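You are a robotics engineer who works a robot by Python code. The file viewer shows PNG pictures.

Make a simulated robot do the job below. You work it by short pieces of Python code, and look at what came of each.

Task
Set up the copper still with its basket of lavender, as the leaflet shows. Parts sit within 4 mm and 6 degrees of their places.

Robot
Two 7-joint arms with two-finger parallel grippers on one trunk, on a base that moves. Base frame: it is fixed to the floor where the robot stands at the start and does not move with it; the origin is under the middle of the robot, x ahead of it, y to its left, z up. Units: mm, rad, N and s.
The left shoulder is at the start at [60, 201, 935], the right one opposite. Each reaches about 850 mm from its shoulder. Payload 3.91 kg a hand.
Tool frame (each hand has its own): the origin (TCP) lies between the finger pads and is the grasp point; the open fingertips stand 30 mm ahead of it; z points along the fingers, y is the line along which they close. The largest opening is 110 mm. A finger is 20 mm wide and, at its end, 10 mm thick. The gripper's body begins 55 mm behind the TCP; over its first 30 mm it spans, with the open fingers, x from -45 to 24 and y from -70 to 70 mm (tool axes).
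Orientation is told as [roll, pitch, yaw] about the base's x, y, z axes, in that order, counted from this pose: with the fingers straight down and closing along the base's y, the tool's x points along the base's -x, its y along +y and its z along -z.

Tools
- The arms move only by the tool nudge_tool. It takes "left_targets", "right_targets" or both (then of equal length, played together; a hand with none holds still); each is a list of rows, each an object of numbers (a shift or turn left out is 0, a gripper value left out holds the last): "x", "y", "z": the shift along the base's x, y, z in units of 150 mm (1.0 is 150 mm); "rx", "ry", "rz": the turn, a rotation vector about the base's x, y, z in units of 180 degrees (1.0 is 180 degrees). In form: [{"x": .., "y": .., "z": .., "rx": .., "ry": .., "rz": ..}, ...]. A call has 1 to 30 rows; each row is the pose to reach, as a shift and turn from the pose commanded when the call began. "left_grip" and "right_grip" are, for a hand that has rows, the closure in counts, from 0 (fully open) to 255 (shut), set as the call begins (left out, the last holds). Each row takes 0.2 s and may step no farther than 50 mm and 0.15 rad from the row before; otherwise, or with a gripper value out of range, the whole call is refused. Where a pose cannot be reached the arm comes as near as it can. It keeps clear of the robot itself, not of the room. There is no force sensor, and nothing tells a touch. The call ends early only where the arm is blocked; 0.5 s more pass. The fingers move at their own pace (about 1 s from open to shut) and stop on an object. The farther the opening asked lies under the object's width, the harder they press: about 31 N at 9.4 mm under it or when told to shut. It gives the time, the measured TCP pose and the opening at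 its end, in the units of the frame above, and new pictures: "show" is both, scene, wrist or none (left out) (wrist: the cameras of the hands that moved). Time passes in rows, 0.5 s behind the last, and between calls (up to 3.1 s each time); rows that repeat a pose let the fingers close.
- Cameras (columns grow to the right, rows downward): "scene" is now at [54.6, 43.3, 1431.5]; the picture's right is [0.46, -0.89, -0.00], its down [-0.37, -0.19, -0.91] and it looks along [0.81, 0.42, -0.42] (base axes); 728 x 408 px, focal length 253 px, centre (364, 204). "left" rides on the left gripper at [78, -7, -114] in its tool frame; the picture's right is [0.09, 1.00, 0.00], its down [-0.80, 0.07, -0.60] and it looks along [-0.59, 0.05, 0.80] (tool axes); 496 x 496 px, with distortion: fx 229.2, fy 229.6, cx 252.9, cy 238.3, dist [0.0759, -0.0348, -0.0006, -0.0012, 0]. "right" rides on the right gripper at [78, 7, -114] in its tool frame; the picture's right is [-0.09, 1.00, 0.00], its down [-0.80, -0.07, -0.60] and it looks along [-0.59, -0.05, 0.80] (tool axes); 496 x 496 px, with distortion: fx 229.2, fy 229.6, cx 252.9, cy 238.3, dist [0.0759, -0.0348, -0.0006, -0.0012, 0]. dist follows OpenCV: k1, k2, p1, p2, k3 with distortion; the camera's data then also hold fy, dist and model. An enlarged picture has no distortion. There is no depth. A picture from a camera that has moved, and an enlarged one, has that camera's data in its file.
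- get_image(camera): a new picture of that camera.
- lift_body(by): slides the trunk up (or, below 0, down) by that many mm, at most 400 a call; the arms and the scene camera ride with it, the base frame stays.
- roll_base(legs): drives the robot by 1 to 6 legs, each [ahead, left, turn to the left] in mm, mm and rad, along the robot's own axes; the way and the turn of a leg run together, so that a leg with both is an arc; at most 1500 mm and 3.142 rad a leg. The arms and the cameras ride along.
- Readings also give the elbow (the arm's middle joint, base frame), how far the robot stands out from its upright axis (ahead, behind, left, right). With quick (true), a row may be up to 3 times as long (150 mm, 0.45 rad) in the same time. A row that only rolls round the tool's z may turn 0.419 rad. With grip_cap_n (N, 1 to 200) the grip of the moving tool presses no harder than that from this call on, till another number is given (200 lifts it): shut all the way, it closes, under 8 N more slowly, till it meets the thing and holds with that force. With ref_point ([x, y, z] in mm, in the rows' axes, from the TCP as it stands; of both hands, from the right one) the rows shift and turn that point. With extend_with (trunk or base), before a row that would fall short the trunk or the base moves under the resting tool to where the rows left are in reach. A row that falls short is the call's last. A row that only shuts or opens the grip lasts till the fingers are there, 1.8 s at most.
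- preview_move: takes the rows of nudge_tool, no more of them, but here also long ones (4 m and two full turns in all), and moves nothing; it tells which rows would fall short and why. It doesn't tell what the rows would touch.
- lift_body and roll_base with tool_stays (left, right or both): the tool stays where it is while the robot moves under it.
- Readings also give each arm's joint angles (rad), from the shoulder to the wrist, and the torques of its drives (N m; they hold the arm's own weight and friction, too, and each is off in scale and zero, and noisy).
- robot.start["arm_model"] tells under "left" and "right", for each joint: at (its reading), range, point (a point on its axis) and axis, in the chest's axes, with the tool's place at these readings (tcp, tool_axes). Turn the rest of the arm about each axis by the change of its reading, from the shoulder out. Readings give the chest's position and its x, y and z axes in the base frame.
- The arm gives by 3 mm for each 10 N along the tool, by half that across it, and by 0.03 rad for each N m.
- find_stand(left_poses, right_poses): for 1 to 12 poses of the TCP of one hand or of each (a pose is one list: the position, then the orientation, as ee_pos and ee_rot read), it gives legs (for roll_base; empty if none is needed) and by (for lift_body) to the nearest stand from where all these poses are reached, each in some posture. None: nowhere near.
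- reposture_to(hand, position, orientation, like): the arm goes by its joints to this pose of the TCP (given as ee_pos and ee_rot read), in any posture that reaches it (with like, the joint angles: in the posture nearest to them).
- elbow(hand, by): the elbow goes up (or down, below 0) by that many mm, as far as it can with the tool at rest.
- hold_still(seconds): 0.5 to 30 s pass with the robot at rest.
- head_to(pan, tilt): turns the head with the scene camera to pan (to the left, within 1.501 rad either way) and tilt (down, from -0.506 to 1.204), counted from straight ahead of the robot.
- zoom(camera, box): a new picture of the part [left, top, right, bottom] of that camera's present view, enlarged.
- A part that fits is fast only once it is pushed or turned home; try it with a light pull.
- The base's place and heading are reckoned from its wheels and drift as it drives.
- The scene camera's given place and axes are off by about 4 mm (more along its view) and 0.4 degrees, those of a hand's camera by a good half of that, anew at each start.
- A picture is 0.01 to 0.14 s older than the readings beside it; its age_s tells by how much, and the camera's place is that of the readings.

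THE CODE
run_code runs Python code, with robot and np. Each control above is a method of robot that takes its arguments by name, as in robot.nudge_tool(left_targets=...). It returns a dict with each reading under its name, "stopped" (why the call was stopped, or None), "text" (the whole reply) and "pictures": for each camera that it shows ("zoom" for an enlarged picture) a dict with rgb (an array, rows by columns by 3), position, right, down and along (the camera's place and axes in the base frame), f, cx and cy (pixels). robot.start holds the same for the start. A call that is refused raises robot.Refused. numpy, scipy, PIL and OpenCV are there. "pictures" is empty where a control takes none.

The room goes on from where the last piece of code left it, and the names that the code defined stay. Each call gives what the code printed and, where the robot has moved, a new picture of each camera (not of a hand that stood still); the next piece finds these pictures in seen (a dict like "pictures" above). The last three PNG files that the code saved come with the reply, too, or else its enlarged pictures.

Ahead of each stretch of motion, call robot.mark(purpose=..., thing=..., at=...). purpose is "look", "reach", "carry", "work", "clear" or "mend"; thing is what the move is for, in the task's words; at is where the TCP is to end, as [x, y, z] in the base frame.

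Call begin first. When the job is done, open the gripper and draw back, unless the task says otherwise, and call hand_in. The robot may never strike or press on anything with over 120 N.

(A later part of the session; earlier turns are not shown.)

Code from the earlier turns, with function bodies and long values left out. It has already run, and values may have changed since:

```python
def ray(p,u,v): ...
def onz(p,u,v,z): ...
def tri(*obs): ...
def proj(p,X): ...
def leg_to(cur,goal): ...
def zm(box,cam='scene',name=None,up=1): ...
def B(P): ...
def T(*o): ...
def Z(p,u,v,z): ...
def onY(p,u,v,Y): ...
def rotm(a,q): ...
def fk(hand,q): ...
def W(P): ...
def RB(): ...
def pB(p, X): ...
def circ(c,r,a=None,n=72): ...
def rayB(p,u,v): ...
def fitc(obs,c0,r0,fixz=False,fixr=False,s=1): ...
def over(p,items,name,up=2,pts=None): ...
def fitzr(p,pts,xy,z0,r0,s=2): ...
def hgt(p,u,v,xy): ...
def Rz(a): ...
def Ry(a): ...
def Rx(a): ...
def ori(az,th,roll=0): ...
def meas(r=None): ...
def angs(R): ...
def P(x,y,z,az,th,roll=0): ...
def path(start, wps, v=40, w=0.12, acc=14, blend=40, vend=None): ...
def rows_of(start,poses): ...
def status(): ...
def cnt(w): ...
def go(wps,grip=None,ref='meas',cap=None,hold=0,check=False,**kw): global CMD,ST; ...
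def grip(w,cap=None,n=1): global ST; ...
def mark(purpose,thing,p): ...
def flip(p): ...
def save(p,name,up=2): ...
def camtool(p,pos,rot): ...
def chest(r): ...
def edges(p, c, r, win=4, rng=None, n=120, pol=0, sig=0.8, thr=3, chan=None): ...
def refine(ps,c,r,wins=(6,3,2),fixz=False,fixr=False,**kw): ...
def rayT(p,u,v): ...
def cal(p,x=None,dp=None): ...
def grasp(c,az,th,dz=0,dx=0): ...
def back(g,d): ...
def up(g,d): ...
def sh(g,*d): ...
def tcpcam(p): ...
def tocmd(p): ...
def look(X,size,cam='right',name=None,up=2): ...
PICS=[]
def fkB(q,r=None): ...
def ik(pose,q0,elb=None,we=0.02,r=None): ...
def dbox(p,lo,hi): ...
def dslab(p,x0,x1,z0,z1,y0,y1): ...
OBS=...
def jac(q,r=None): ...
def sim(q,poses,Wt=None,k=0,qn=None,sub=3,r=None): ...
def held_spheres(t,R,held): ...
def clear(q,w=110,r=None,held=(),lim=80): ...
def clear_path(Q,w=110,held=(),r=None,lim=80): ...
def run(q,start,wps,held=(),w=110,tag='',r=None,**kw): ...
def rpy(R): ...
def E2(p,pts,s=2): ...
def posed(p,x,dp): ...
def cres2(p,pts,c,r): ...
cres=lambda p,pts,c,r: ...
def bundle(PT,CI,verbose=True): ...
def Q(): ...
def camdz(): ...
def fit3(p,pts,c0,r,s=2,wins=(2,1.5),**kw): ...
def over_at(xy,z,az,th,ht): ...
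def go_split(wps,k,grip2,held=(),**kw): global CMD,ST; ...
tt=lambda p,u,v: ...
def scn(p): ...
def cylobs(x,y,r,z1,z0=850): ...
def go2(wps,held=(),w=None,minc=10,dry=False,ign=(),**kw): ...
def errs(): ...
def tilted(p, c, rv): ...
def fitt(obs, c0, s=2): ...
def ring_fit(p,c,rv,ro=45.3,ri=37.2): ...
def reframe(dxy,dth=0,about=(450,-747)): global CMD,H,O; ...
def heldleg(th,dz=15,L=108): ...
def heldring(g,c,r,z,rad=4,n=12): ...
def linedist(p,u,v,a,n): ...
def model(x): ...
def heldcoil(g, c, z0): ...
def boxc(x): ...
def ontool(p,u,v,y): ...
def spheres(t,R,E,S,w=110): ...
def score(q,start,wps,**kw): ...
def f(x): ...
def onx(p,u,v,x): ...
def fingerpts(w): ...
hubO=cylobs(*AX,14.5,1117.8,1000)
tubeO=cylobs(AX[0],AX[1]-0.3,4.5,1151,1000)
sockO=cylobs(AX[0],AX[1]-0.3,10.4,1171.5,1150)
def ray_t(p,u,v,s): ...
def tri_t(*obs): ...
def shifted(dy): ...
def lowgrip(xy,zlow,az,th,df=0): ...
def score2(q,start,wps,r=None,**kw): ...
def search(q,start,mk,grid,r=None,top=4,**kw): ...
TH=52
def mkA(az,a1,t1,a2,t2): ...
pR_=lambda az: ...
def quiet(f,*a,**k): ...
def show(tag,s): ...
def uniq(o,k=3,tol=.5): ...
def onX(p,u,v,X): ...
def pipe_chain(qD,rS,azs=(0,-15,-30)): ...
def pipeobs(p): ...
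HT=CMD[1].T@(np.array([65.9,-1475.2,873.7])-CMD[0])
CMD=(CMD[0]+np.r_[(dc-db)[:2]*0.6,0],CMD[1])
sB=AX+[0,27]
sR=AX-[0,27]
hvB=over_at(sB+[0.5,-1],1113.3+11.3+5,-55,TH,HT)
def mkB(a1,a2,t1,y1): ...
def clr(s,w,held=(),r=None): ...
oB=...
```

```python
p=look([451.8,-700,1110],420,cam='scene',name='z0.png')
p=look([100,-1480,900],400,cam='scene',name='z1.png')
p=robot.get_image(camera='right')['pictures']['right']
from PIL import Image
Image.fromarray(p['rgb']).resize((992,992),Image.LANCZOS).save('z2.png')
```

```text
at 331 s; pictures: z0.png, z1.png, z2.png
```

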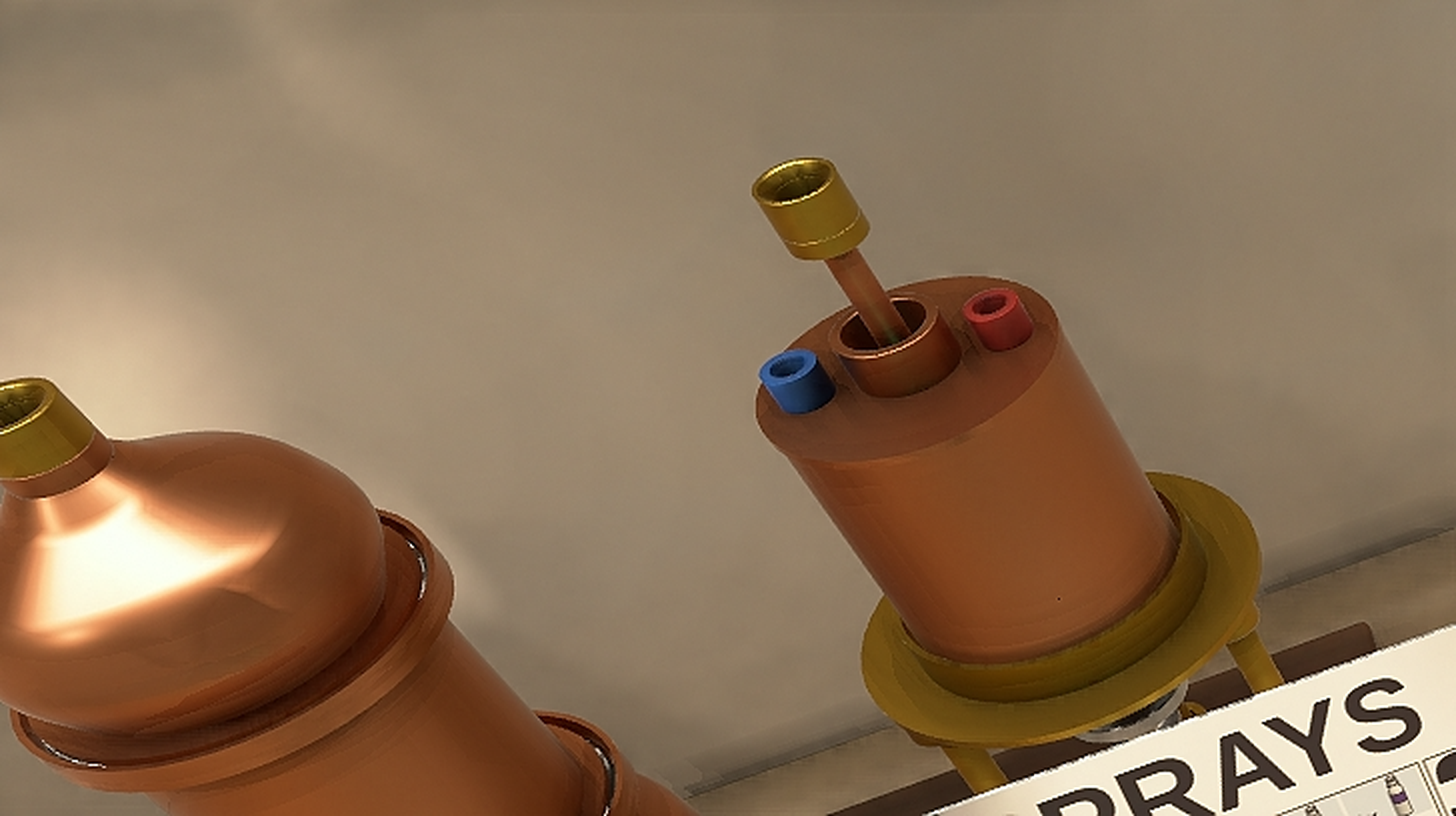

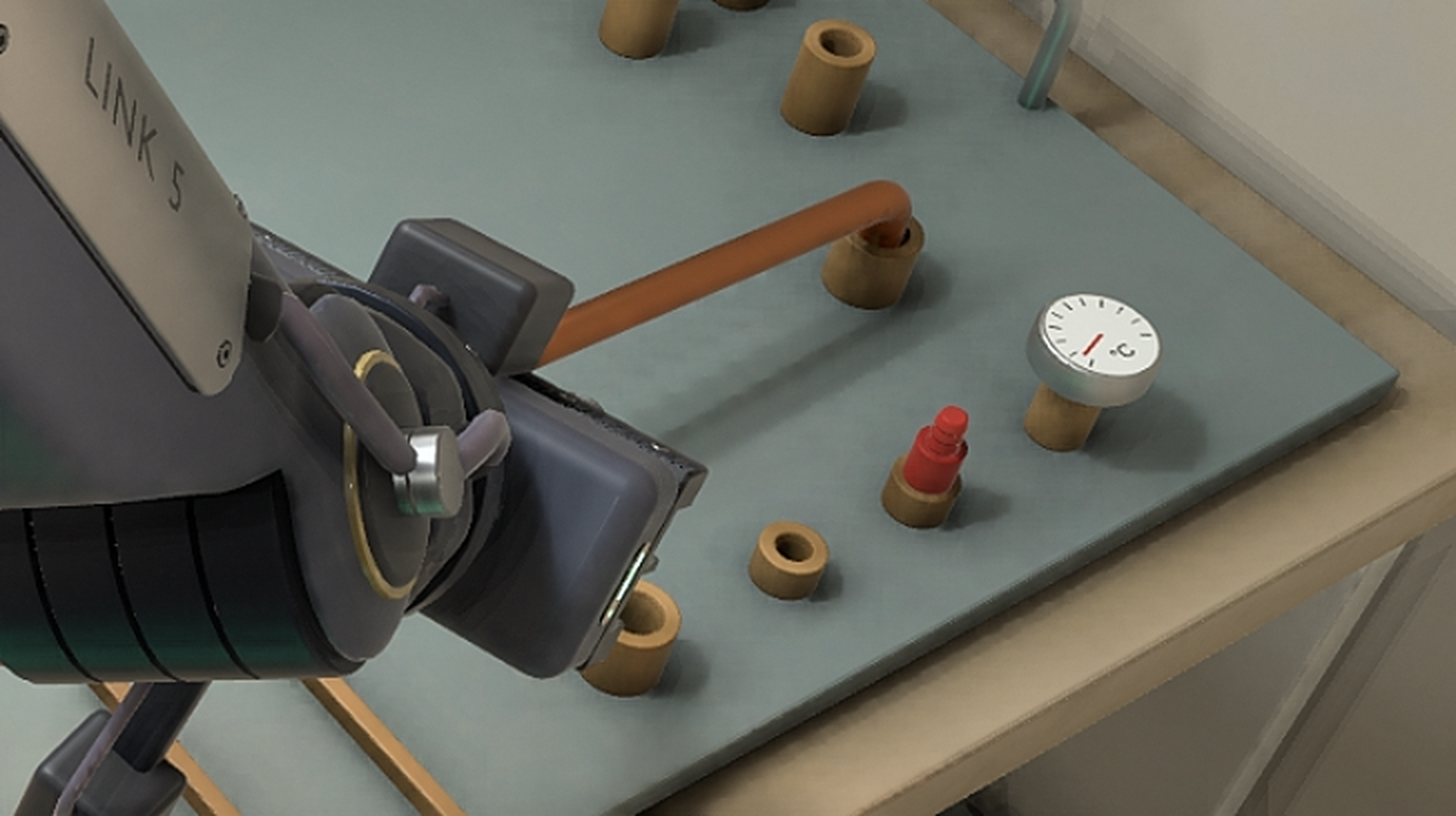

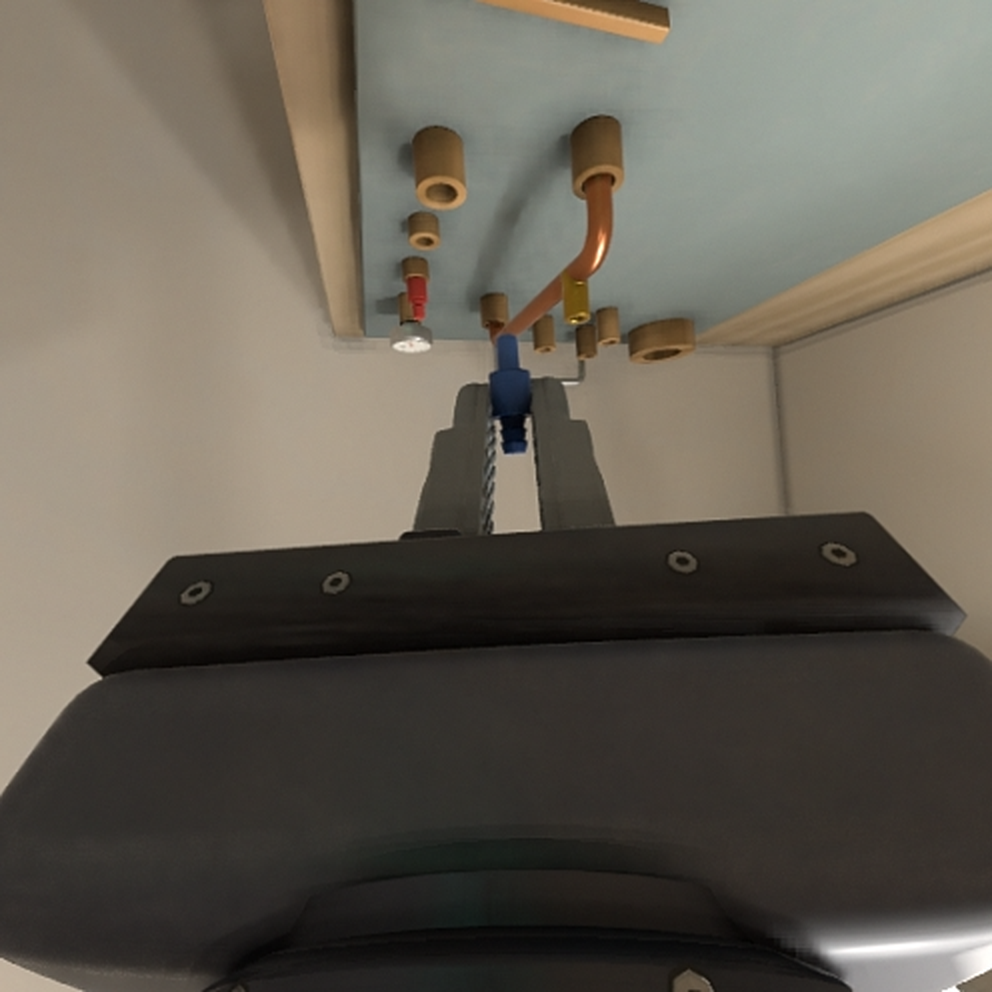

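```python
heldN=[(*(HT+ori(0,52).T@np.array([0,0,dz])),r) for dz,r in[(-8,4),(0,7),(7,7),(14,7),(23,4)]]
def mkB(a1,a2,t1,y1,zm): return [P(300,y1,1125,a1,t1),P(385,-900,zm,a2,54),P(392,-720,zm-3,-57,53),sh(back(hvB,22),0,0,6),hvB]
o=search(Q(),CMD,mkB,[(-70,-50),(-80,-65),(30,45),(-1280,),(1180,1190)],top=0,v=42,blend=[90,90,40,12])
for s in o[:8]: show('',s);print('      ',clr(s,13,heldN))
```

```text
(-70, -80, 30, -1280, 1180) [-0.26  1.28 -1.57  0.61  0.2   1.42  1.33] lim 0.44 dq 0.24 n 25 tot 9.1 cost 9.1
       {'shelf': (29, 21, 15), 'canS': (-3, 47, 24), 'stackL': (29, 44, 24)}
 (-70, -80, 30, -1280, 1190) [-0.26  1.28 -1.57  0.61  0.2   1.42  1.33] lim 0.44 dq 0.22 n 25 tot 9.1 cost 9.1
       {'shelf': (20, 21, 16), 'canS': (-3, 47, 24), 'stackL': (29, 44, 24)}
 (-70, -65, 30, -1280, 1180) [-0.26  1.29 -1.58  0.61  0.21  1.42  1.33] lim 0.44 dq 0.24 n 25 tot 9.2 cost 9.2
       {'canS': (-3, 47, 24), 'shelf': (30, 21, 22), 'stackL': (29, 44, 24)}
 (-70, -65, 30, -1280, 1190) [-0.26  1.29 -1.58  0.61  0.21  1.42  1.33] lim 0.44 dq 0.23 n 25 tot 9.3 cost 9.3
       {'shelf': (29, 21, 22), 'canS': (-3, 47, 24), 'stackL': (29, 44, 24)}
 (-70, -80, 45, -1280, 1180) [-0.25  1.34 -1.76  0.61  0.4   1.44  1.27] lim 0.44 dq 0.24 n 25 tot 9.3 cost 9.3
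       {'onion': (19, 45, 8), 'shelf': (30, 21, 22), 'canS': (-3, 47, 24), 'stackL': (29, 44, 24)}
 (-70, -80, 45, -1280, 1190) [-0.25  1.34 -1.77  0.61  0.4   1.44  1.27] lim 0.44 dq 0.22 n 25 tot 9.3 cost 9.3
       {'onion': (20, 45, 8), 'shelf': (22, 21, 17), 'canS': (-3, 47, 24), 'stackL': (29, 44, 24)}
 (-70, -65, 45, -1280, 1180) [-0.25  1.34 -1.76  0.61  0.4   1.44  1.27] lim 0.44 dq 0.24 n 25 tot 9.3 cost 9.3
       {'onion': (17, 45, 8), 'canS': (-3, 47, 24), 'shelf': (30, 21, 22), 'stackL': (29, 44, 24)}
 (-70, -65, 45, -1280, 1190) [-0.25  1.34 -1.76  0.61  0.4   1.44  1.27] lim 0.44 dq 0.23 n 25 tot 9.3 cost 9.3
       {'onion': (18, 45, 8), 'shelf': (29, 21, 22), 'canS': (-3, 47, 24), 'stackL': (29, 44, 24)}
at 331 s; pictures: none, as the robot has not moved
```

```python
wps=mkB(-70,-65,30,-1280,1180)
pp=path(CMD,wps,v=42,blend=[90,90,40,12],vend=6)
FP=fingerpts(12.4)
def fine(g,w=12.4,FP=None):
    F=(fingerpts(w) if FP is None else FP)@g[1].T+g[0]
    return [round(float(f(F).min()),1) for f in(hubO,tubeO,sockO)]
for g in pp[-12:]: print(g[0].round(),np.round(angs(g[1])),fine(g,FP=FP),(g[0]+g[1]@HT).round(1))
go2(wps,held=heldN,v=42,blend=[90,90,40,12],vend=6,ign=('canS',),dry=True)
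```

```text
[ 372. -955. 1172.] [-66.  50.   0.] [178.3, 175.4, 165.3] [ 377.9 -966.1 1143.6]
[ 379. -915. 1175.] [-65.  52.   0.] [147.0, 140.4, 128.8] [ 385.  -927.1 1147.8]
[ 384. -875. 1178.] [-64.  53.   0.] [118.1, 109.7, 96.3] [ 390.5 -887.5 1150.4]
[ 387. -835. 1179.] [-62.  54.   0.] [89.0, 81.7, 69.5] [ 394.3 -847.3 1151.4]
[ 389. -795. 1178.] [-60.  53.   0.] [63.2, 54.2, 45.6] [ 396.5 -806.8 1151. ]
[ 391. -757. 1178.] [-59.  53.  -0.] [44.8, 37.8, 27.8] [ 398.3 -769.1 1150.3]
[ 397. -726. 1177.] [-57.  53.   0.] [41.2, 28.4, 17.0] [ 405.1 -738.  1149.8]
[ 414. -707. 1177.] [-56.  52.  -0.] [42.4, 28.7, 17.4] [ 421.6 -718.1 1149.4]
[ 431. -698. 1175.] [-55.  52.   0.] [39.9, 25.9, 15.2] [ 439.2 -708.5 1147.8]
[ 440. -702. 1166.] [-55.  52.   0.] [27.1, 13.5, 6.4] [ 447.9 -713.  1138.2]
[ 443. -707. 1159.] [-55.  52.   0.] [18.6, 6.6, 0.7] [ 451.2 -717.7 1131.8]
[ 444. -708. 1157.] [-55.  52.   0.] [15.8, 4.7, 1.2] [ 452.3 -719.3 1129.6]
plan 27 q [-0.26  1.28 -1.56  0.61  0.19  1.42  1.33] lim 3 0.44 dq 0.21 {'canS': (12, 47, 23), 'shelf': (30, 21, 23), 'stackL': (29, 44, 26)}
at 331 s; pictures: none, as the robot has not moved
```

```python
qe=o[0]['q']
for az in(-45,-55,-62,-68,-75):
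    L=[]
    for h in(6,4,2,-3,-11.3):
        g=over_at(sB,1113.3+11.3+h,az,52,HT);L.append(fine(g,FP=FP))
    g=over_at(sB,1113.3,az,52,HT);g2=over_at(sB,1113.3+16,az,52,HT)
    Qs=sim(qe,path(hvB,[g2,g],v=20))
    print(az,L,'open',fine(g,20),Qs[-1].round(2),clear_path(Qs,13,(),None,lim=45))
```

```text
-45 [[16.1, 3.0, 0.0], [14.2, 3.0, 0.7], [12.3, 3.0, 2.2], [8.0, 3.0, 6.1], [2.7, 3.0, 12.6]] open [2.6, 2.7, 12.6] [-0.39  1.28 -1.55  0.89  0.2   1.13  1.21] {'stackL': (21, 43, 3), 'canS': (-3, 47, 0)}
-55 [[17.2, 5.8, 1.1], [15.5, 5.8, 2.4], [13.8, 5.8, 4.0], [10.1, 5.8, 7.9], [5.0, 5.8, 14.4]] open [5.0, 5.8, 14.5] [-0.26  1.31 -1.57  0.65  0.21  1.39  1.35] {'stackL': (17, 44, 2), 'canS': (-1, 47, 2)}
-62 [[18.1, 7.5, 2.0], [16.4, 7.5, 3.5], [14.8, 7.5, 5.0], [11.5, 7.5, 9.0], [6.3, 7.5, 15.5]] open [6.3, 7.5, 15.5] [-0.13  1.32 -1.57  0.4   0.22  1.61  1.45] {'shelf': (45, 21, 0), 'stackL': (6, 45, 2), 'canS': (-2, 47, 0)}
-68 [[18.7, 8.7, 3.0], [17.1, 8.7, 4.2], [15.6, 8.7, 5.8], [12.4, 8.7, 9.7], [7.3, 8.7, 16.2]] open [7.3, 8.7, 16.2] [ 0.03  1.33 -1.67  0.08  0.37  1.83  1.54] {'shelf': (45, 21, 0), 'stackL': (-1, 45, 3), 'canS': (-3, 47, 0)}
-75 [[19.3, 9.8, 4.0], [17.8, 9.8, 5.0], [16.4, 9.8, 6.4], [13.2, 9.8, 10.4], [8.1, 9.8, 16.9]] open [8.3, 10.2, 17.1] [ 0.1   1.3   0.69  0.08 -1.96  1.93  1.67] {'shelf': (34, 21, 2), 'stackL': (-3, 45, 4), 'canS': (-3, 47, 0)}
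at 331 s; pictures: none, as the robot has not moved
```

```python
hvB=over_at(sB+[-0.8,1.2],1113.3+11.3+3.8,-55,52,HT)
wps=[P(300,-1280,1125,-70,30),P(385,-900,1180,-65,54),P(394,-712,1173,-56,53),sh(hvB,-0.574*22,0.819*22,9),hvB]
pp=path(CMD,wps,v=42,blend=[90,90,35,10],vend=6)
for g in pp[-8:]: print(g[0].round(),np.round(angs(g[1])),fine(g,FP=FP),(g[0]+g[1]@HT).round(1))
mark('carry','blue nozzle',over_at(sB,1113.3,-55,52,HT))
go2(wps,held=heldN,v=42,blend=[90,90,35,10],vend=6,ign=('canS',),minc=4)
p=look([*sB,1120],70,name='z0.png');print(errs())
ps=look([*sB,1125],110,cam='scene',name='z1.png')
```

```text
[ 390. -793. 1176.] [-60.  53.  -0.] [60.2, 51.8, 43.9] [ 397.6 -805.  1148.8]
[ 392. -755. 1175.] [-58.  53.   0.] [41.2, 35.4, 25.4] [ 399.8 -767.2 1147.3]
[ 396. -724. 1173.] [-57.  53.   0.] [39.1, 27.9, 18.8] [ 404.  -735.5 1145.6]
[ 409. -702. 1170.] [-56.  53.   0.] [41.4, 31.0, 23.6] [ 417.3 -713.5 1142.2]
[ 426. -692. 1166.] [-55.  52.   0.] [38.4, 29.3, 22.9] [ 434.  -702.7 1138.2]
[ 437. -697. 1160.] [-55.  52.   0.] [26.6, 17.9, 12.0] [ 444.9 -708.3 1132.8]
[ 441. -704. 1157.] [-55.  52.   0.] [18.6, 9.9, 4.6] [ 449.5 -714.9 1129.5]
[ 443. -706. 1156.] [-55.  52.   0.] [16.1, 7.2, 3.5] [ 451.  -717.1 1128.4]
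plan 27 q [-0.26  1.28 -1.56  0.61  0.19  1.42  1.34] lim 3 0.44 dq 0.21 {'canS': (16, 51, 21), 'stackL': (24, 43, 23)}
t 337.3 tcp [ 441.9  -702.87 1155.3 ] az,tilt,roll [-55.2, 52.14, 0.25] err [-0.97  3.29 -0.7 ] w 12.4 elbow [  56.1 -680.7 1254.7] q [-0.276, 1.285, -1.567, 0.637, 0.188, 1.412, 1.342] chest z 1135.2 stopped None
[-1.44  3.4   0.18]
at 337 s; pictures: scene, right, z0.png, z1.png
```

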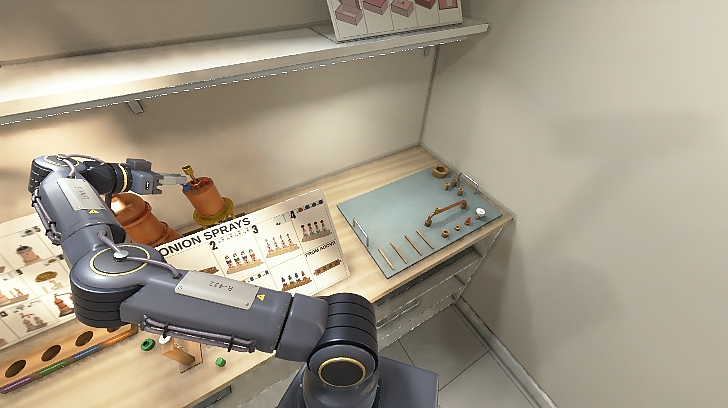

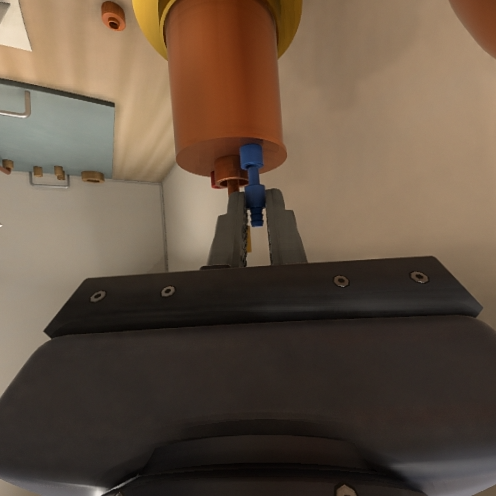

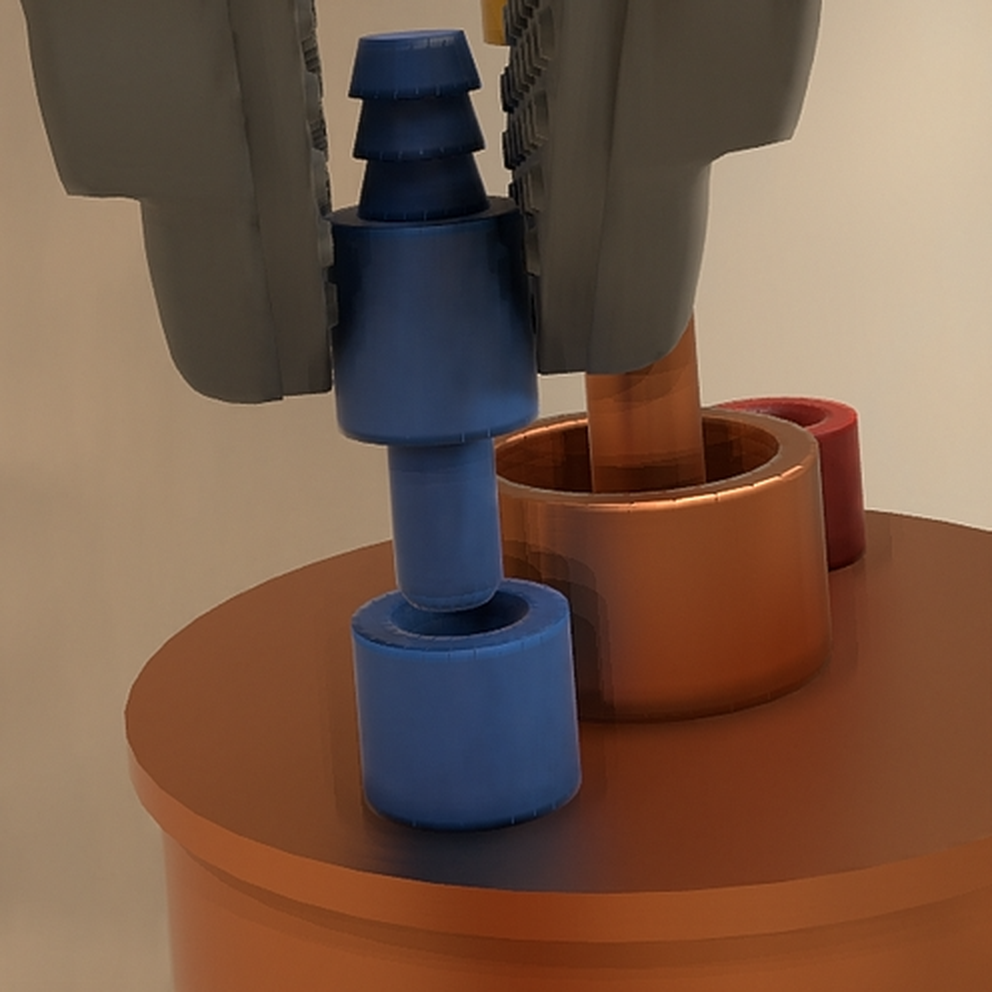

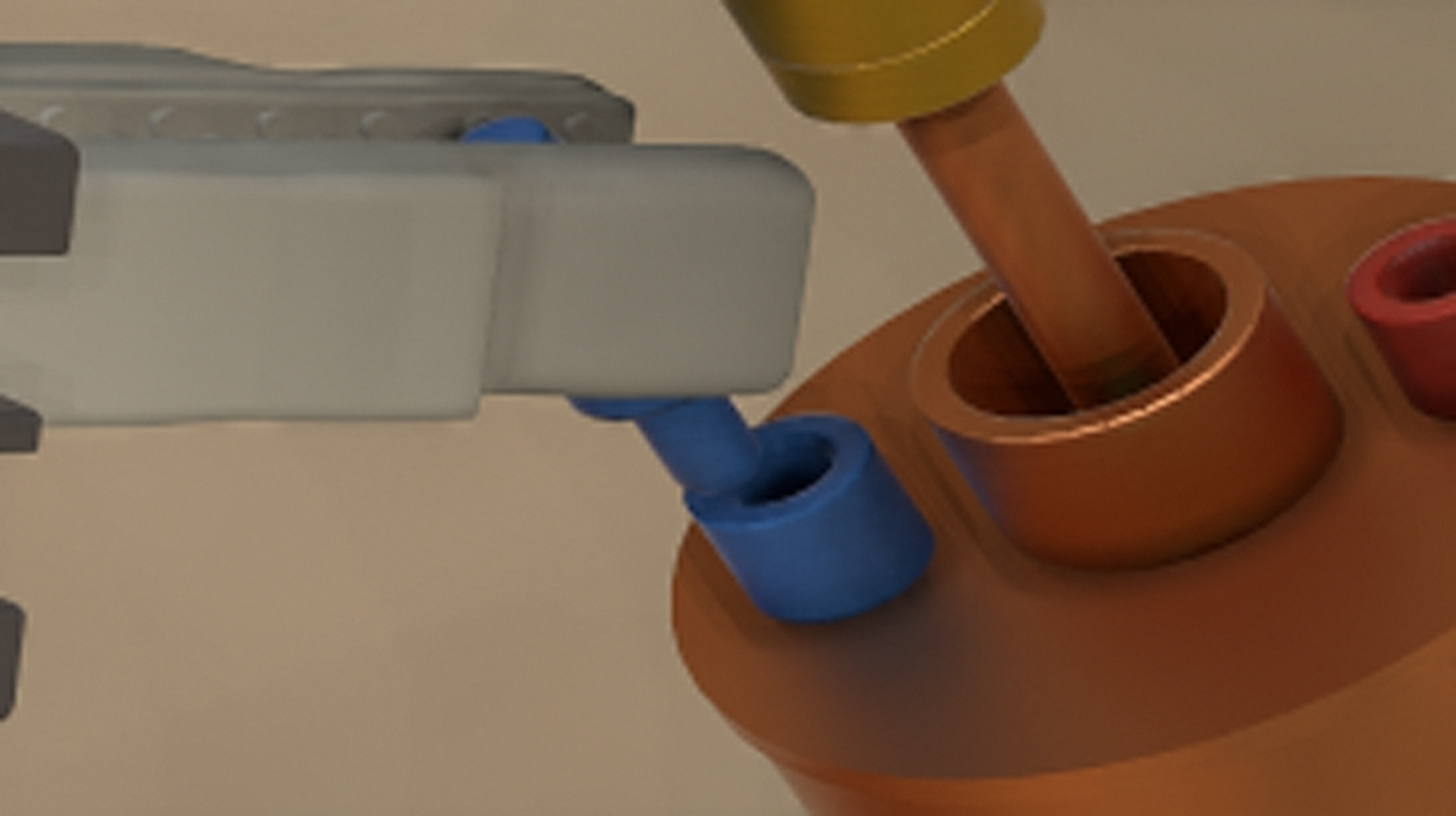

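```python
def lat(p,pts,xy):
    # signed horizontal distance (to the picture's left of xy) and height for each pixel ray passing the vertical axis at xy
    out=[]
    for u,v in pts:
        o,d=rayB(p,u/2,v/2);n=np.array([-d[1],d[0]]);n/=np.linalg.norm(n)
        X=hgt(p,u/2,v/2,xy);out.append((n@(X[:2]-np.array(xy)),X[2]))
    return np.array(out),n
def mid(p,Lp,Rp,xy):
    a,n1=lat(p,Lp,xy);b,n2=lat(p,Rp,xy);n=(n1+n2)/np.linalg.norm(n1+n2)
    print('  L',a.round(2).tolist(),'R',b.round(2).tolist(),'dia',(a[:,0].mean()-b[:,0].mean()).round(2),'mid',((a[:,0]+b[:,0])/2).round(2))
    return (a[:,0].mean()+b[:,0].mean())/2,n
nz=CMD[0]+CMD[1]@HT;print(nz)
m1,n1=mid(p,[(388,452),(395,580)],[(494,447),(501,575)],nz[:2])
m2,_=mid(p,[(355,680),(362,790)],[(573,670),(579,780)],nz[:2])
m3,n2=mid(ps,[(640,425),(680,480)],[(733,400),(757,440)],sB)
m4,_=mid(ps,[(700,530),(750,605)],[(872,440),(928,530)],sB)
d=np.linalg.solve(np.array([n1,n2]),[m2-m1,m4-m3]);print(n1,n2,'socket-plug',d)
c,e=fit3(p,[(351,620),(569,605),(460,653),(400,648),(520,642),(540,583)],[*sB,1113.3],7.3,wins=None);print(c,e)
print('tip',hgt(p,450/2,611/2,nz[:2]-2.7*np.array([.574,-.819])),'body bottom',hgt(p,438/2,444/2,nz[:2]-6.5*np.array([.574,-.819])))
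sc=nz[:2]+d
print(fitzr(p,[(351,620),(569,605),(460,653),(400,648),(520,642),(540,583)],sc,1113,7.3),fitzr(p,[(390,618),(528,608),(460,636),(510,593)],sc,1113,4.5))
```

```text
[ 451.  -717.1 1128.4]
  L [[3.44, 1126.6], [3.61, 1118.1]] R [[-3.56, 1126.37], [-3.39, 1117.85]] dia 7.0 mid [-0.06  0.11]
  L [[6.74, 1111.77], [6.83, 1104.44]] R [[-7.67, 1111.26], [-7.53, 1103.92]] dia 14.38 mid [-0.46 -0.35]
  L [[6.16, 1126.66], [6.03, 1120.11]] R [[-0.85, 1125.32], [-0.65, 1120.73]] dia 6.84 mid [2.66 2.69]
  L [[6.95, 1114.75], [7.06, 1105.77]] R [[-8.14, 1116.23], [-7.9, 1105.52]] dia 15.02 mid [-0.6  -0.42]
[0.84 0.55] [-0.23  0.97] socket-plug [ 1.4  -2.94]
[ 451.1  -718.21 1115.2 ] 0.06
tip [ 449.65 -714.76 1116.61] body bottom [ 447.53 -711.6  1128.51]
(array([1114.45,    7.42]), np.float64(0.1253862836458201)) (array([1114.53,    4.68]), np.float64(0.02922122704437524))
at 337 s; pictures: none, as the robot has not moved
```

```python
go([sh(CMD,1.4,-2.9,-0.5)],ref='cmd',hold=1)
p=look([*sB,1120],70,name='z0.png');print(errs());camdz()
ps=look([*sB,1125],110,cam='scene',name='z1.png')
```

```text
t 337.8 tcp [ 442.67 -705.4  1154.9 ] az,tilt,roll [-55.29, 52.25, 0.18] err [-1.6   3.66 -0.6 ] w 12.4 elbow [  53.85 -678.16 1255.6 ] q [-0.276, 1.283, -1.567, 0.649, 0.188, 1.403, 1.339] chest z 1135.1 stopped None
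[-2.32  3.35 -0.49]
cam-cmd [-1.88  3.47 -0.91] meas-cmd [-1.6   3.66 -0.6 ] fk-cmd [-3.48  2.92  0.04] tq [-8.62, -17.9, -3.3, -2.63, -0.83, -0.45, -0.01]
at 338 s; pictures: scene, right, z0.png, z1.png
```

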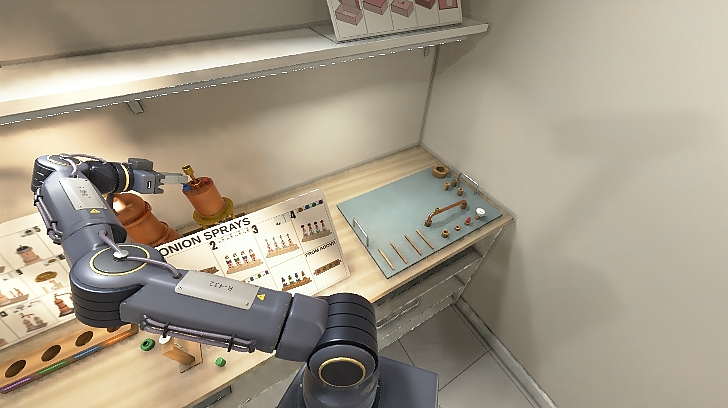

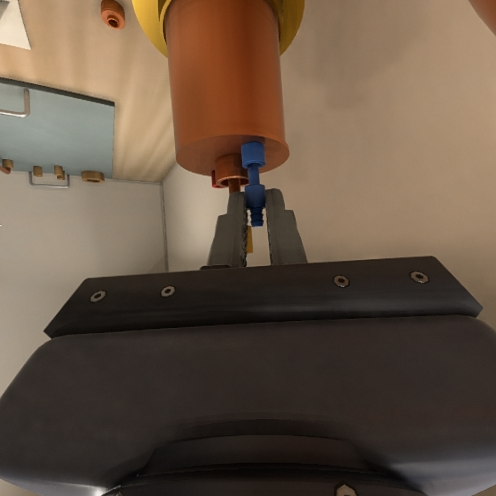

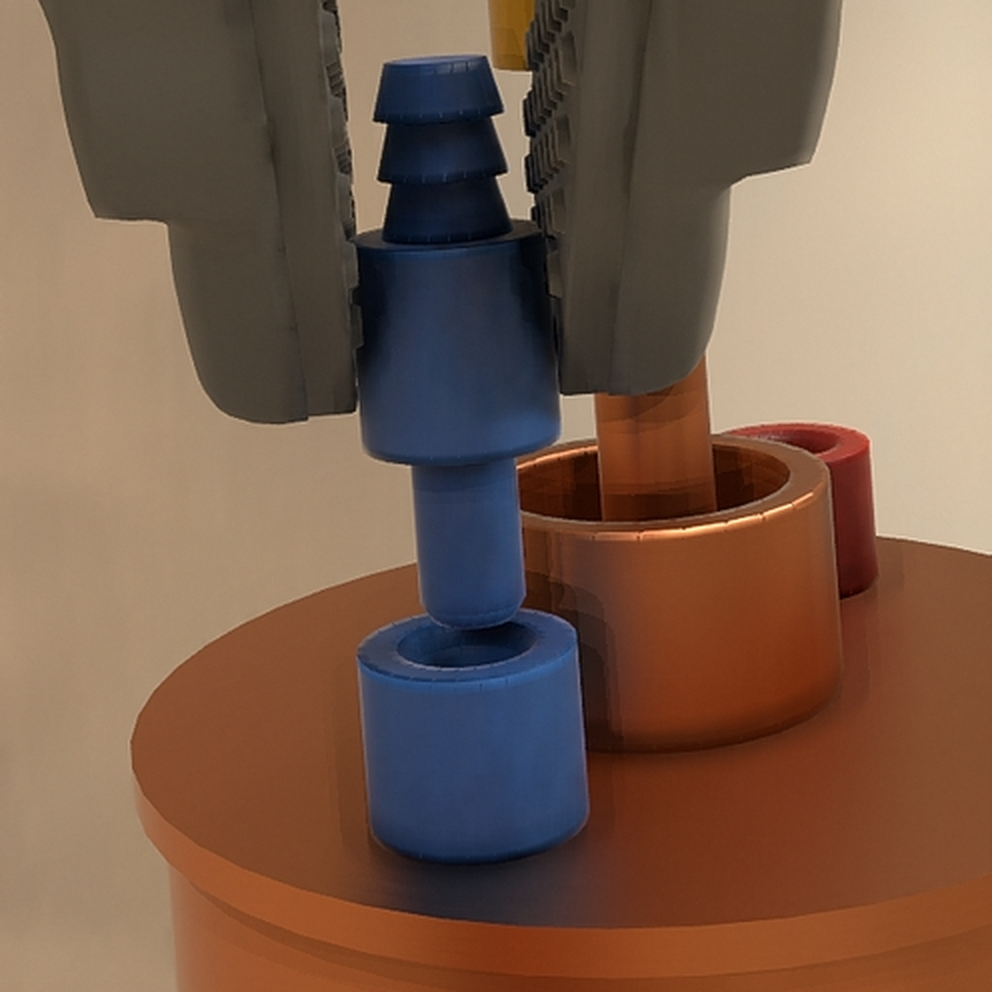

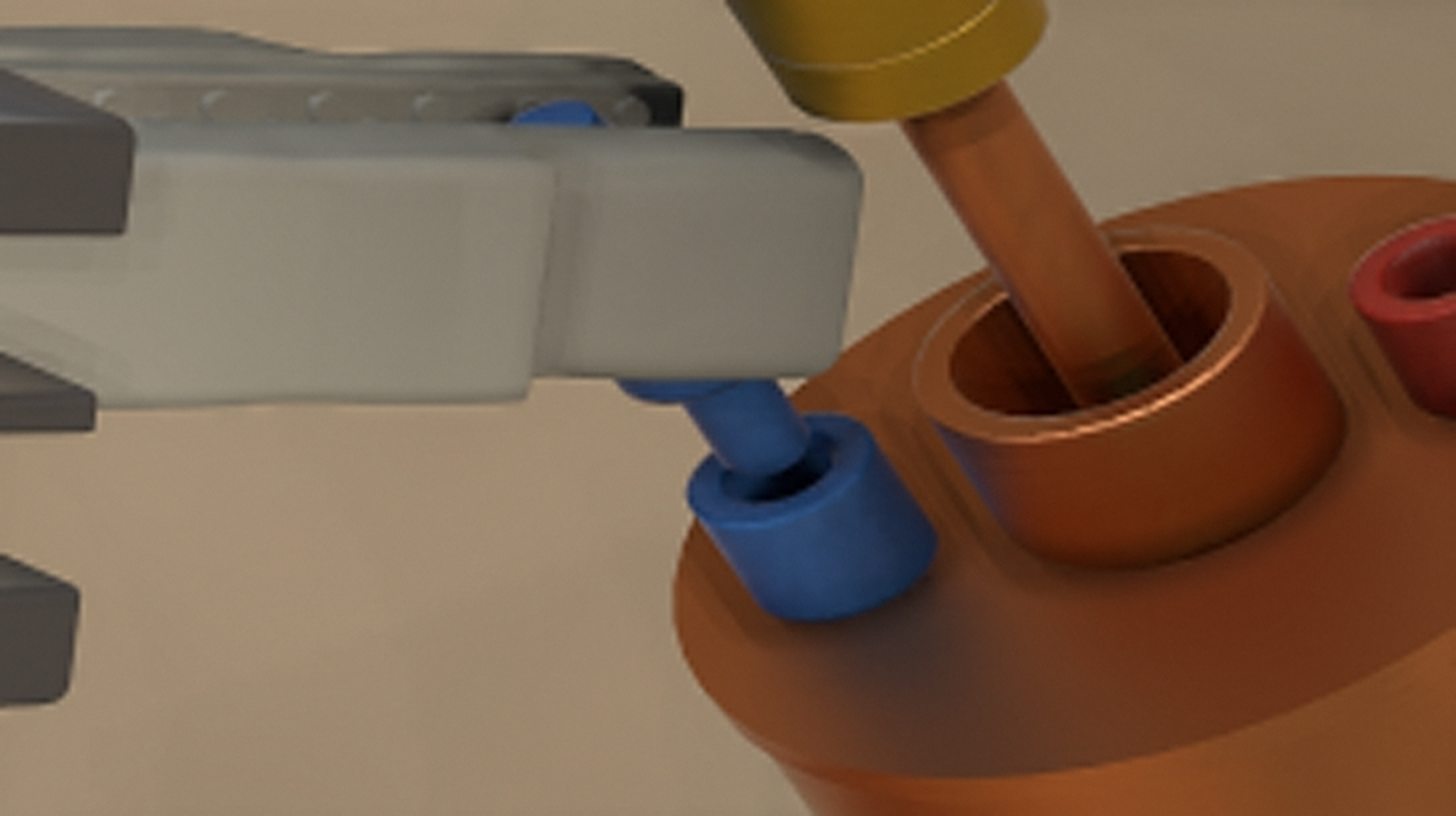

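```python
nz=CMD[0]+CMD[1]@HT;print(nz)
m1,n1=mid(p,[(412,472),(420,595)],[(517,467),(525,592)],nz[:2])
m2,_=mid(p,[(360,700),(369,820)],[(582,690),(589,805)],nz[:2])
m3,n2=mid(ps,[(688,410),(722,463)],[(780,383),(804,425)],sB)
m4,_=mid(ps,[(702,530),(752,605)],[(874,440),(930,530)],sB)
d=np.linalg.solve(np.array([n1,n2]),[m2-m1,m4-m3]);print(n1,n2,'socket-plug',d)
sc=nz[:2]+d
print(fitzr(p,[(357,655),(578,633),(468,684),(405,680),(530,670)],sc,1113,7.3),fitzr(p,[(397,650),(537,637),(468,667)],sc,1113,4.5))
```

```text
[ 452.4 -720.  1127.9]
  L [[3.31, 1126.08], [3.38, 1117.8]] R [[-3.71, 1125.87], [-3.65, 1117.44]] dia 7.02 mid [-0.2  -0.14]
  L [[7.88, 1111.19], [7.87, 1103.09]] R [[-6.99, 1110.63], [-6.91, 1102.85]] dia 14.82 mid [0.45 0.48]
  L [[2.59, 1126.2], [2.72, 1120.06]] R [[-4.48, 1125.12], [-4.22, 1120.33]] dia 7.01 mid [-0.95 -0.75]
  L [[6.94, 1114.73], [7.05, 1105.75]] R [[-8.14, 1116.21], [-7.9, 1105.5]] dia 15.01 mid [-0.6  -0.43]
[0.84 0.55] [-0.23  0.97] socket-plug [0.46 0.45]
(array([1114.37,    7.44]), np.float64(0.20821058895689223)) (array([1114.42,    4.72]), np.float64(0.16184597449664062))
at 338 s; pictures: none, as the robot has not moved
```

```python
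go([sh(CMD,0.5,0.4,-3),sh(CMD,0.5,0.4,-13.6)],ref='cmd',v=4,acc=4,blend=1,hold=1)
p=look([*sB,1118],70,name='z0.png');print(errs());camdz()
ps=look([*sB,1125],110,cam='scene',name='z1.png')
```

```text
t 339.9 tcp [ 443.59 -705.38 1143.1 ] az,tilt,roll [-54.99, 52.2, 0.28] err [-1.18  3.28  1.2 ] w 12.4 elbow [  55.56 -674.51 1247.6 ] q [-0.274, 1.299, -1.559, 0.668, 0.19, 1.379, 1.353] chest z 1135.2 stopped None
[-1.61  3.31  0.77]
cam-cmd [-1.04  4.5   0.08] meas-cmd [-1.18  3.28  1.2 ] fk-cmd [-2.61  2.16  1.02] tq [-8.95, -17.63, -3.66, -2.03, -0.72, -0.28, -0.04]
at 340 s; pictures: scene, right, z0.png, z1.png
```

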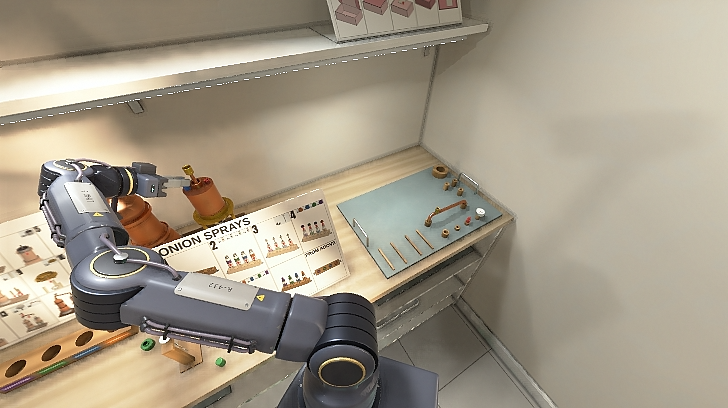

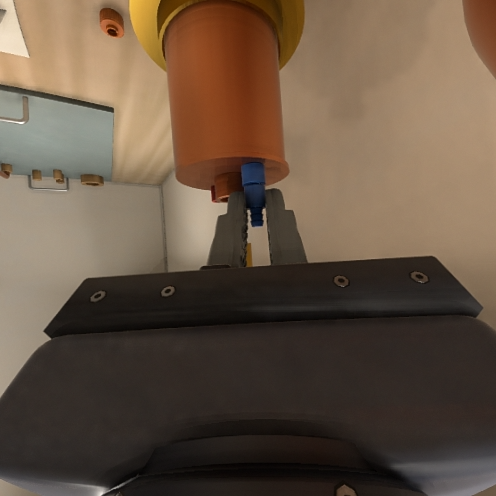

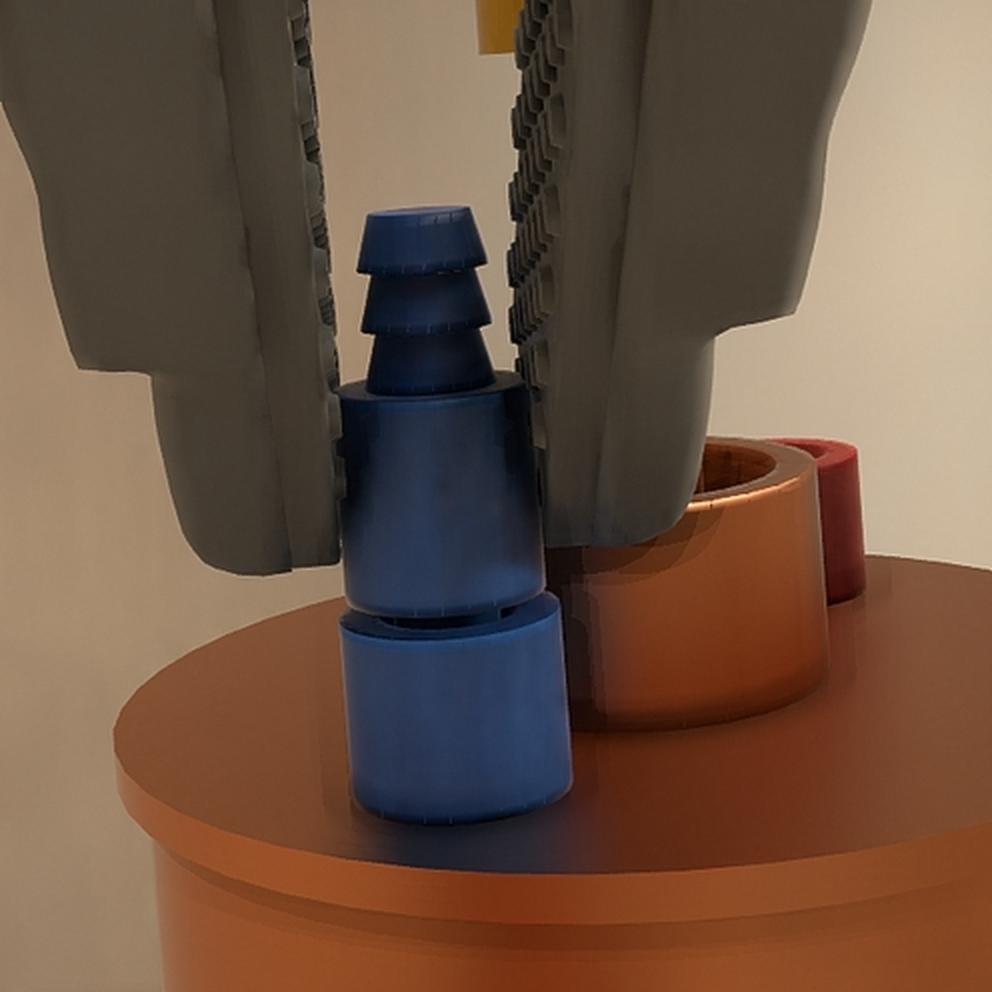

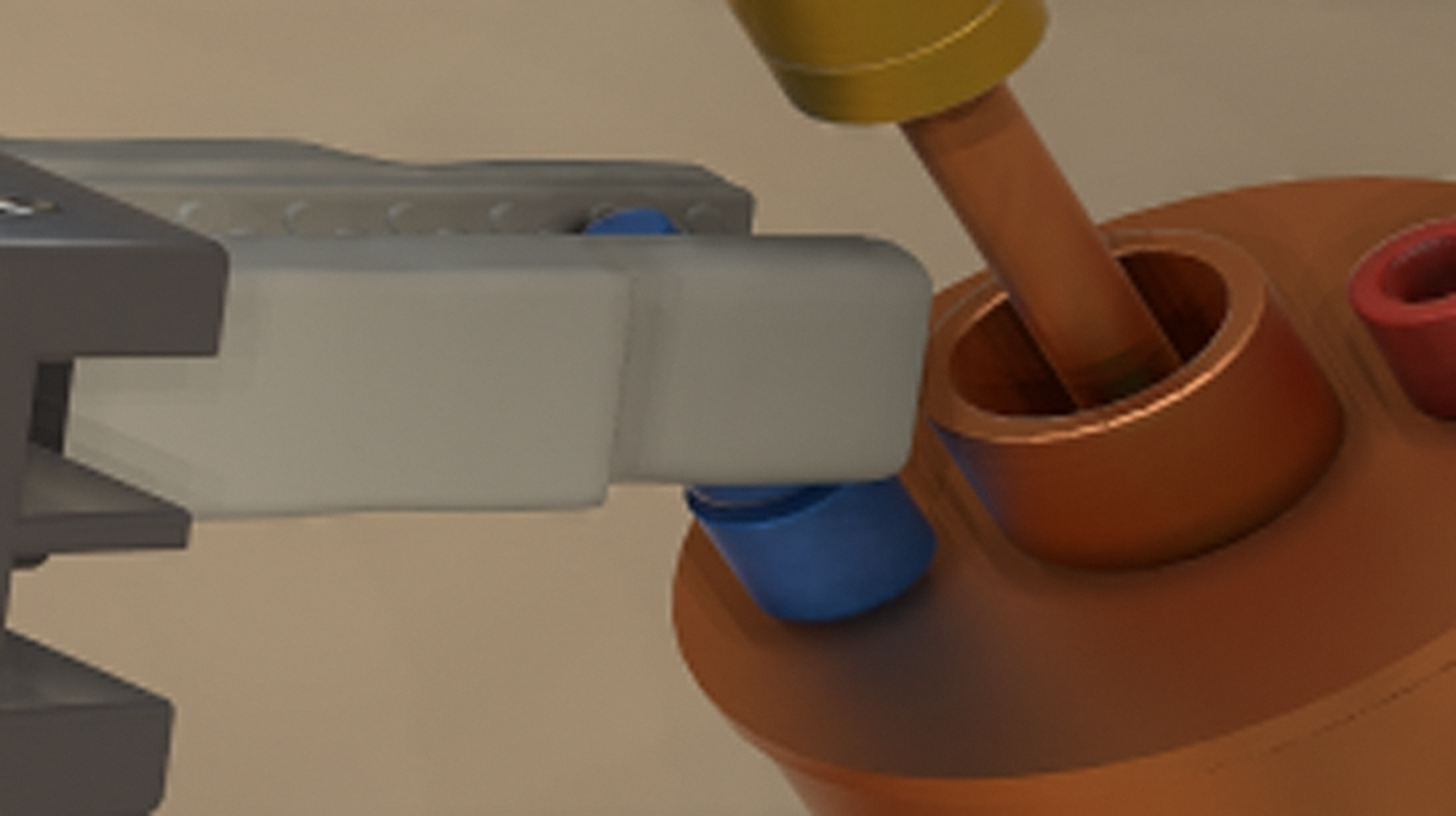

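```python
import os
print(sorted(os.listdir('.'))[:80]);print(len(PICS))
for i,x in enumerate(PICS[:40]): print(i,x['t'],x['cam'],x['rgb'].shape,round(x['f']),np.round(x['along'],2))
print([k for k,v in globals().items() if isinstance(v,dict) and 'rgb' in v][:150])
```

```text
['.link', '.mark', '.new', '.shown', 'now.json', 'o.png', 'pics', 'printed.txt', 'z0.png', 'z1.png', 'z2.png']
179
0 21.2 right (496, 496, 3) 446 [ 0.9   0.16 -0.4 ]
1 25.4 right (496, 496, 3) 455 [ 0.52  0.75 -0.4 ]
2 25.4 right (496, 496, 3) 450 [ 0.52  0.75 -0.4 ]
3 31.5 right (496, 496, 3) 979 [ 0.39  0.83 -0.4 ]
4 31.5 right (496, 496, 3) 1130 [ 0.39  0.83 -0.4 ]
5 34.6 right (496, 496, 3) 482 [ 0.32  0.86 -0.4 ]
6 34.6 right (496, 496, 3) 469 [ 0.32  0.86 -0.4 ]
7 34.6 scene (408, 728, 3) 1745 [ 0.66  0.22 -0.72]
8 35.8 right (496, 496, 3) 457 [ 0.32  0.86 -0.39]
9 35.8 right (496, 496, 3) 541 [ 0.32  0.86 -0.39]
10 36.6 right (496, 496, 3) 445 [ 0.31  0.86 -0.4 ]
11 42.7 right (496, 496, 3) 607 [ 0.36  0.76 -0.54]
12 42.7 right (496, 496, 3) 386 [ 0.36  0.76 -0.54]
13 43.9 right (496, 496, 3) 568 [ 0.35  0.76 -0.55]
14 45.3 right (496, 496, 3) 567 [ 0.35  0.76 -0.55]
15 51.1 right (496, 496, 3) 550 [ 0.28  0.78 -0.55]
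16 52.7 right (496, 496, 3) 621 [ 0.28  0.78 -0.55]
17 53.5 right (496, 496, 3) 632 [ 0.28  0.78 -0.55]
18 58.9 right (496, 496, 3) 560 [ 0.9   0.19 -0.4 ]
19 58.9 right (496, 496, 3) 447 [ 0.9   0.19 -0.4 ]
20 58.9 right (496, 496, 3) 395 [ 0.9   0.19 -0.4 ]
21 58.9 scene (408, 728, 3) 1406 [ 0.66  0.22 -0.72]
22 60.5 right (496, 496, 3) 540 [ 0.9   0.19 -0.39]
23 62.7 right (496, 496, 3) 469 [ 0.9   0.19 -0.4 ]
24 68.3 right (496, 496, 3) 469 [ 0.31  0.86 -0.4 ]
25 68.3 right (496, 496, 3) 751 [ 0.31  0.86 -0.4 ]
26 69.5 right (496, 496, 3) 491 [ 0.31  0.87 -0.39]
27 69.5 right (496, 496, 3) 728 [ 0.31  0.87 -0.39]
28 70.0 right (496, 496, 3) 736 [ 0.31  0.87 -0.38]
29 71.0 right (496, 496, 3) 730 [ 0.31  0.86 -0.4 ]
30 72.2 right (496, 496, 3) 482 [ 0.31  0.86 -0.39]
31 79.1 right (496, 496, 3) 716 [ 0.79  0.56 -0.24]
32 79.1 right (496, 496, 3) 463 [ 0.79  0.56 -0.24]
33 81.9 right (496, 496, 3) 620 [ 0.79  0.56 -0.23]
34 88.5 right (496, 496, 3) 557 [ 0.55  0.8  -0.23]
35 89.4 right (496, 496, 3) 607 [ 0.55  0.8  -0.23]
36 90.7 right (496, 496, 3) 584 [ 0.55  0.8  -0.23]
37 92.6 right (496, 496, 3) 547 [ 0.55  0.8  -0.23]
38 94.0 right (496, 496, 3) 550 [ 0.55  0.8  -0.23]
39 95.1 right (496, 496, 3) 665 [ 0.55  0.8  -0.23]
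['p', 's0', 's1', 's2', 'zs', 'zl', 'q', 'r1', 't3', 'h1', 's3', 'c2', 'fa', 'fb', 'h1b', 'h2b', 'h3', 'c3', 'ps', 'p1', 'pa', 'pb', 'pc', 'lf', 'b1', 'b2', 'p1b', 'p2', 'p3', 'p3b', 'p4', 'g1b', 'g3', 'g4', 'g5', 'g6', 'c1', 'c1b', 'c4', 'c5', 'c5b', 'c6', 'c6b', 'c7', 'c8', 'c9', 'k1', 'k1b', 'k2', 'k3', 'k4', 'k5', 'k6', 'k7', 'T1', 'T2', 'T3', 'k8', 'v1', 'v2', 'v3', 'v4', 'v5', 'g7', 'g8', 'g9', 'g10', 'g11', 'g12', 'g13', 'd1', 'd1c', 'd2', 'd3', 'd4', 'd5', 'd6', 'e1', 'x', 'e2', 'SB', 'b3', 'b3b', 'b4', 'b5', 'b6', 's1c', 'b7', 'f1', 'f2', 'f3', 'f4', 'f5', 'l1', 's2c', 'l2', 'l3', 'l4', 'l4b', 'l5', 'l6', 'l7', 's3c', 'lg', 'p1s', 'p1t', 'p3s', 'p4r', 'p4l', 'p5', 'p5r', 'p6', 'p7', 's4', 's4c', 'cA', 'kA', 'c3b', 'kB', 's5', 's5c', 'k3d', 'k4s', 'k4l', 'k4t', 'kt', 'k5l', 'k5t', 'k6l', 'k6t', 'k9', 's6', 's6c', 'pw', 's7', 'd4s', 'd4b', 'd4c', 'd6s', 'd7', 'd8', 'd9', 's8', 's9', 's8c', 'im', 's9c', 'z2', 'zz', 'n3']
at 340 s; pictures: none, as the robot has not moved
```

```python
for i,k in enumerate(['lf','lg','zl']):
    v=globals()[k];print(k,v['rgb'].shape,v.get('t'),v['f'])
    Image.fromarray(v['rgb']).resize((v['rgb'].shape[1]*2,v['rgb'].shape[0]*2),Image.LANCZOS).save(f'z{i}.png')
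```

```text
lf (496, 496, 3) None 733.6
lg (496, 496, 3) 241.0 423.3
zl (496, 496, 3) None 1473.1
at 340 s; pictures: z0.png, z1.png, z2.png
```

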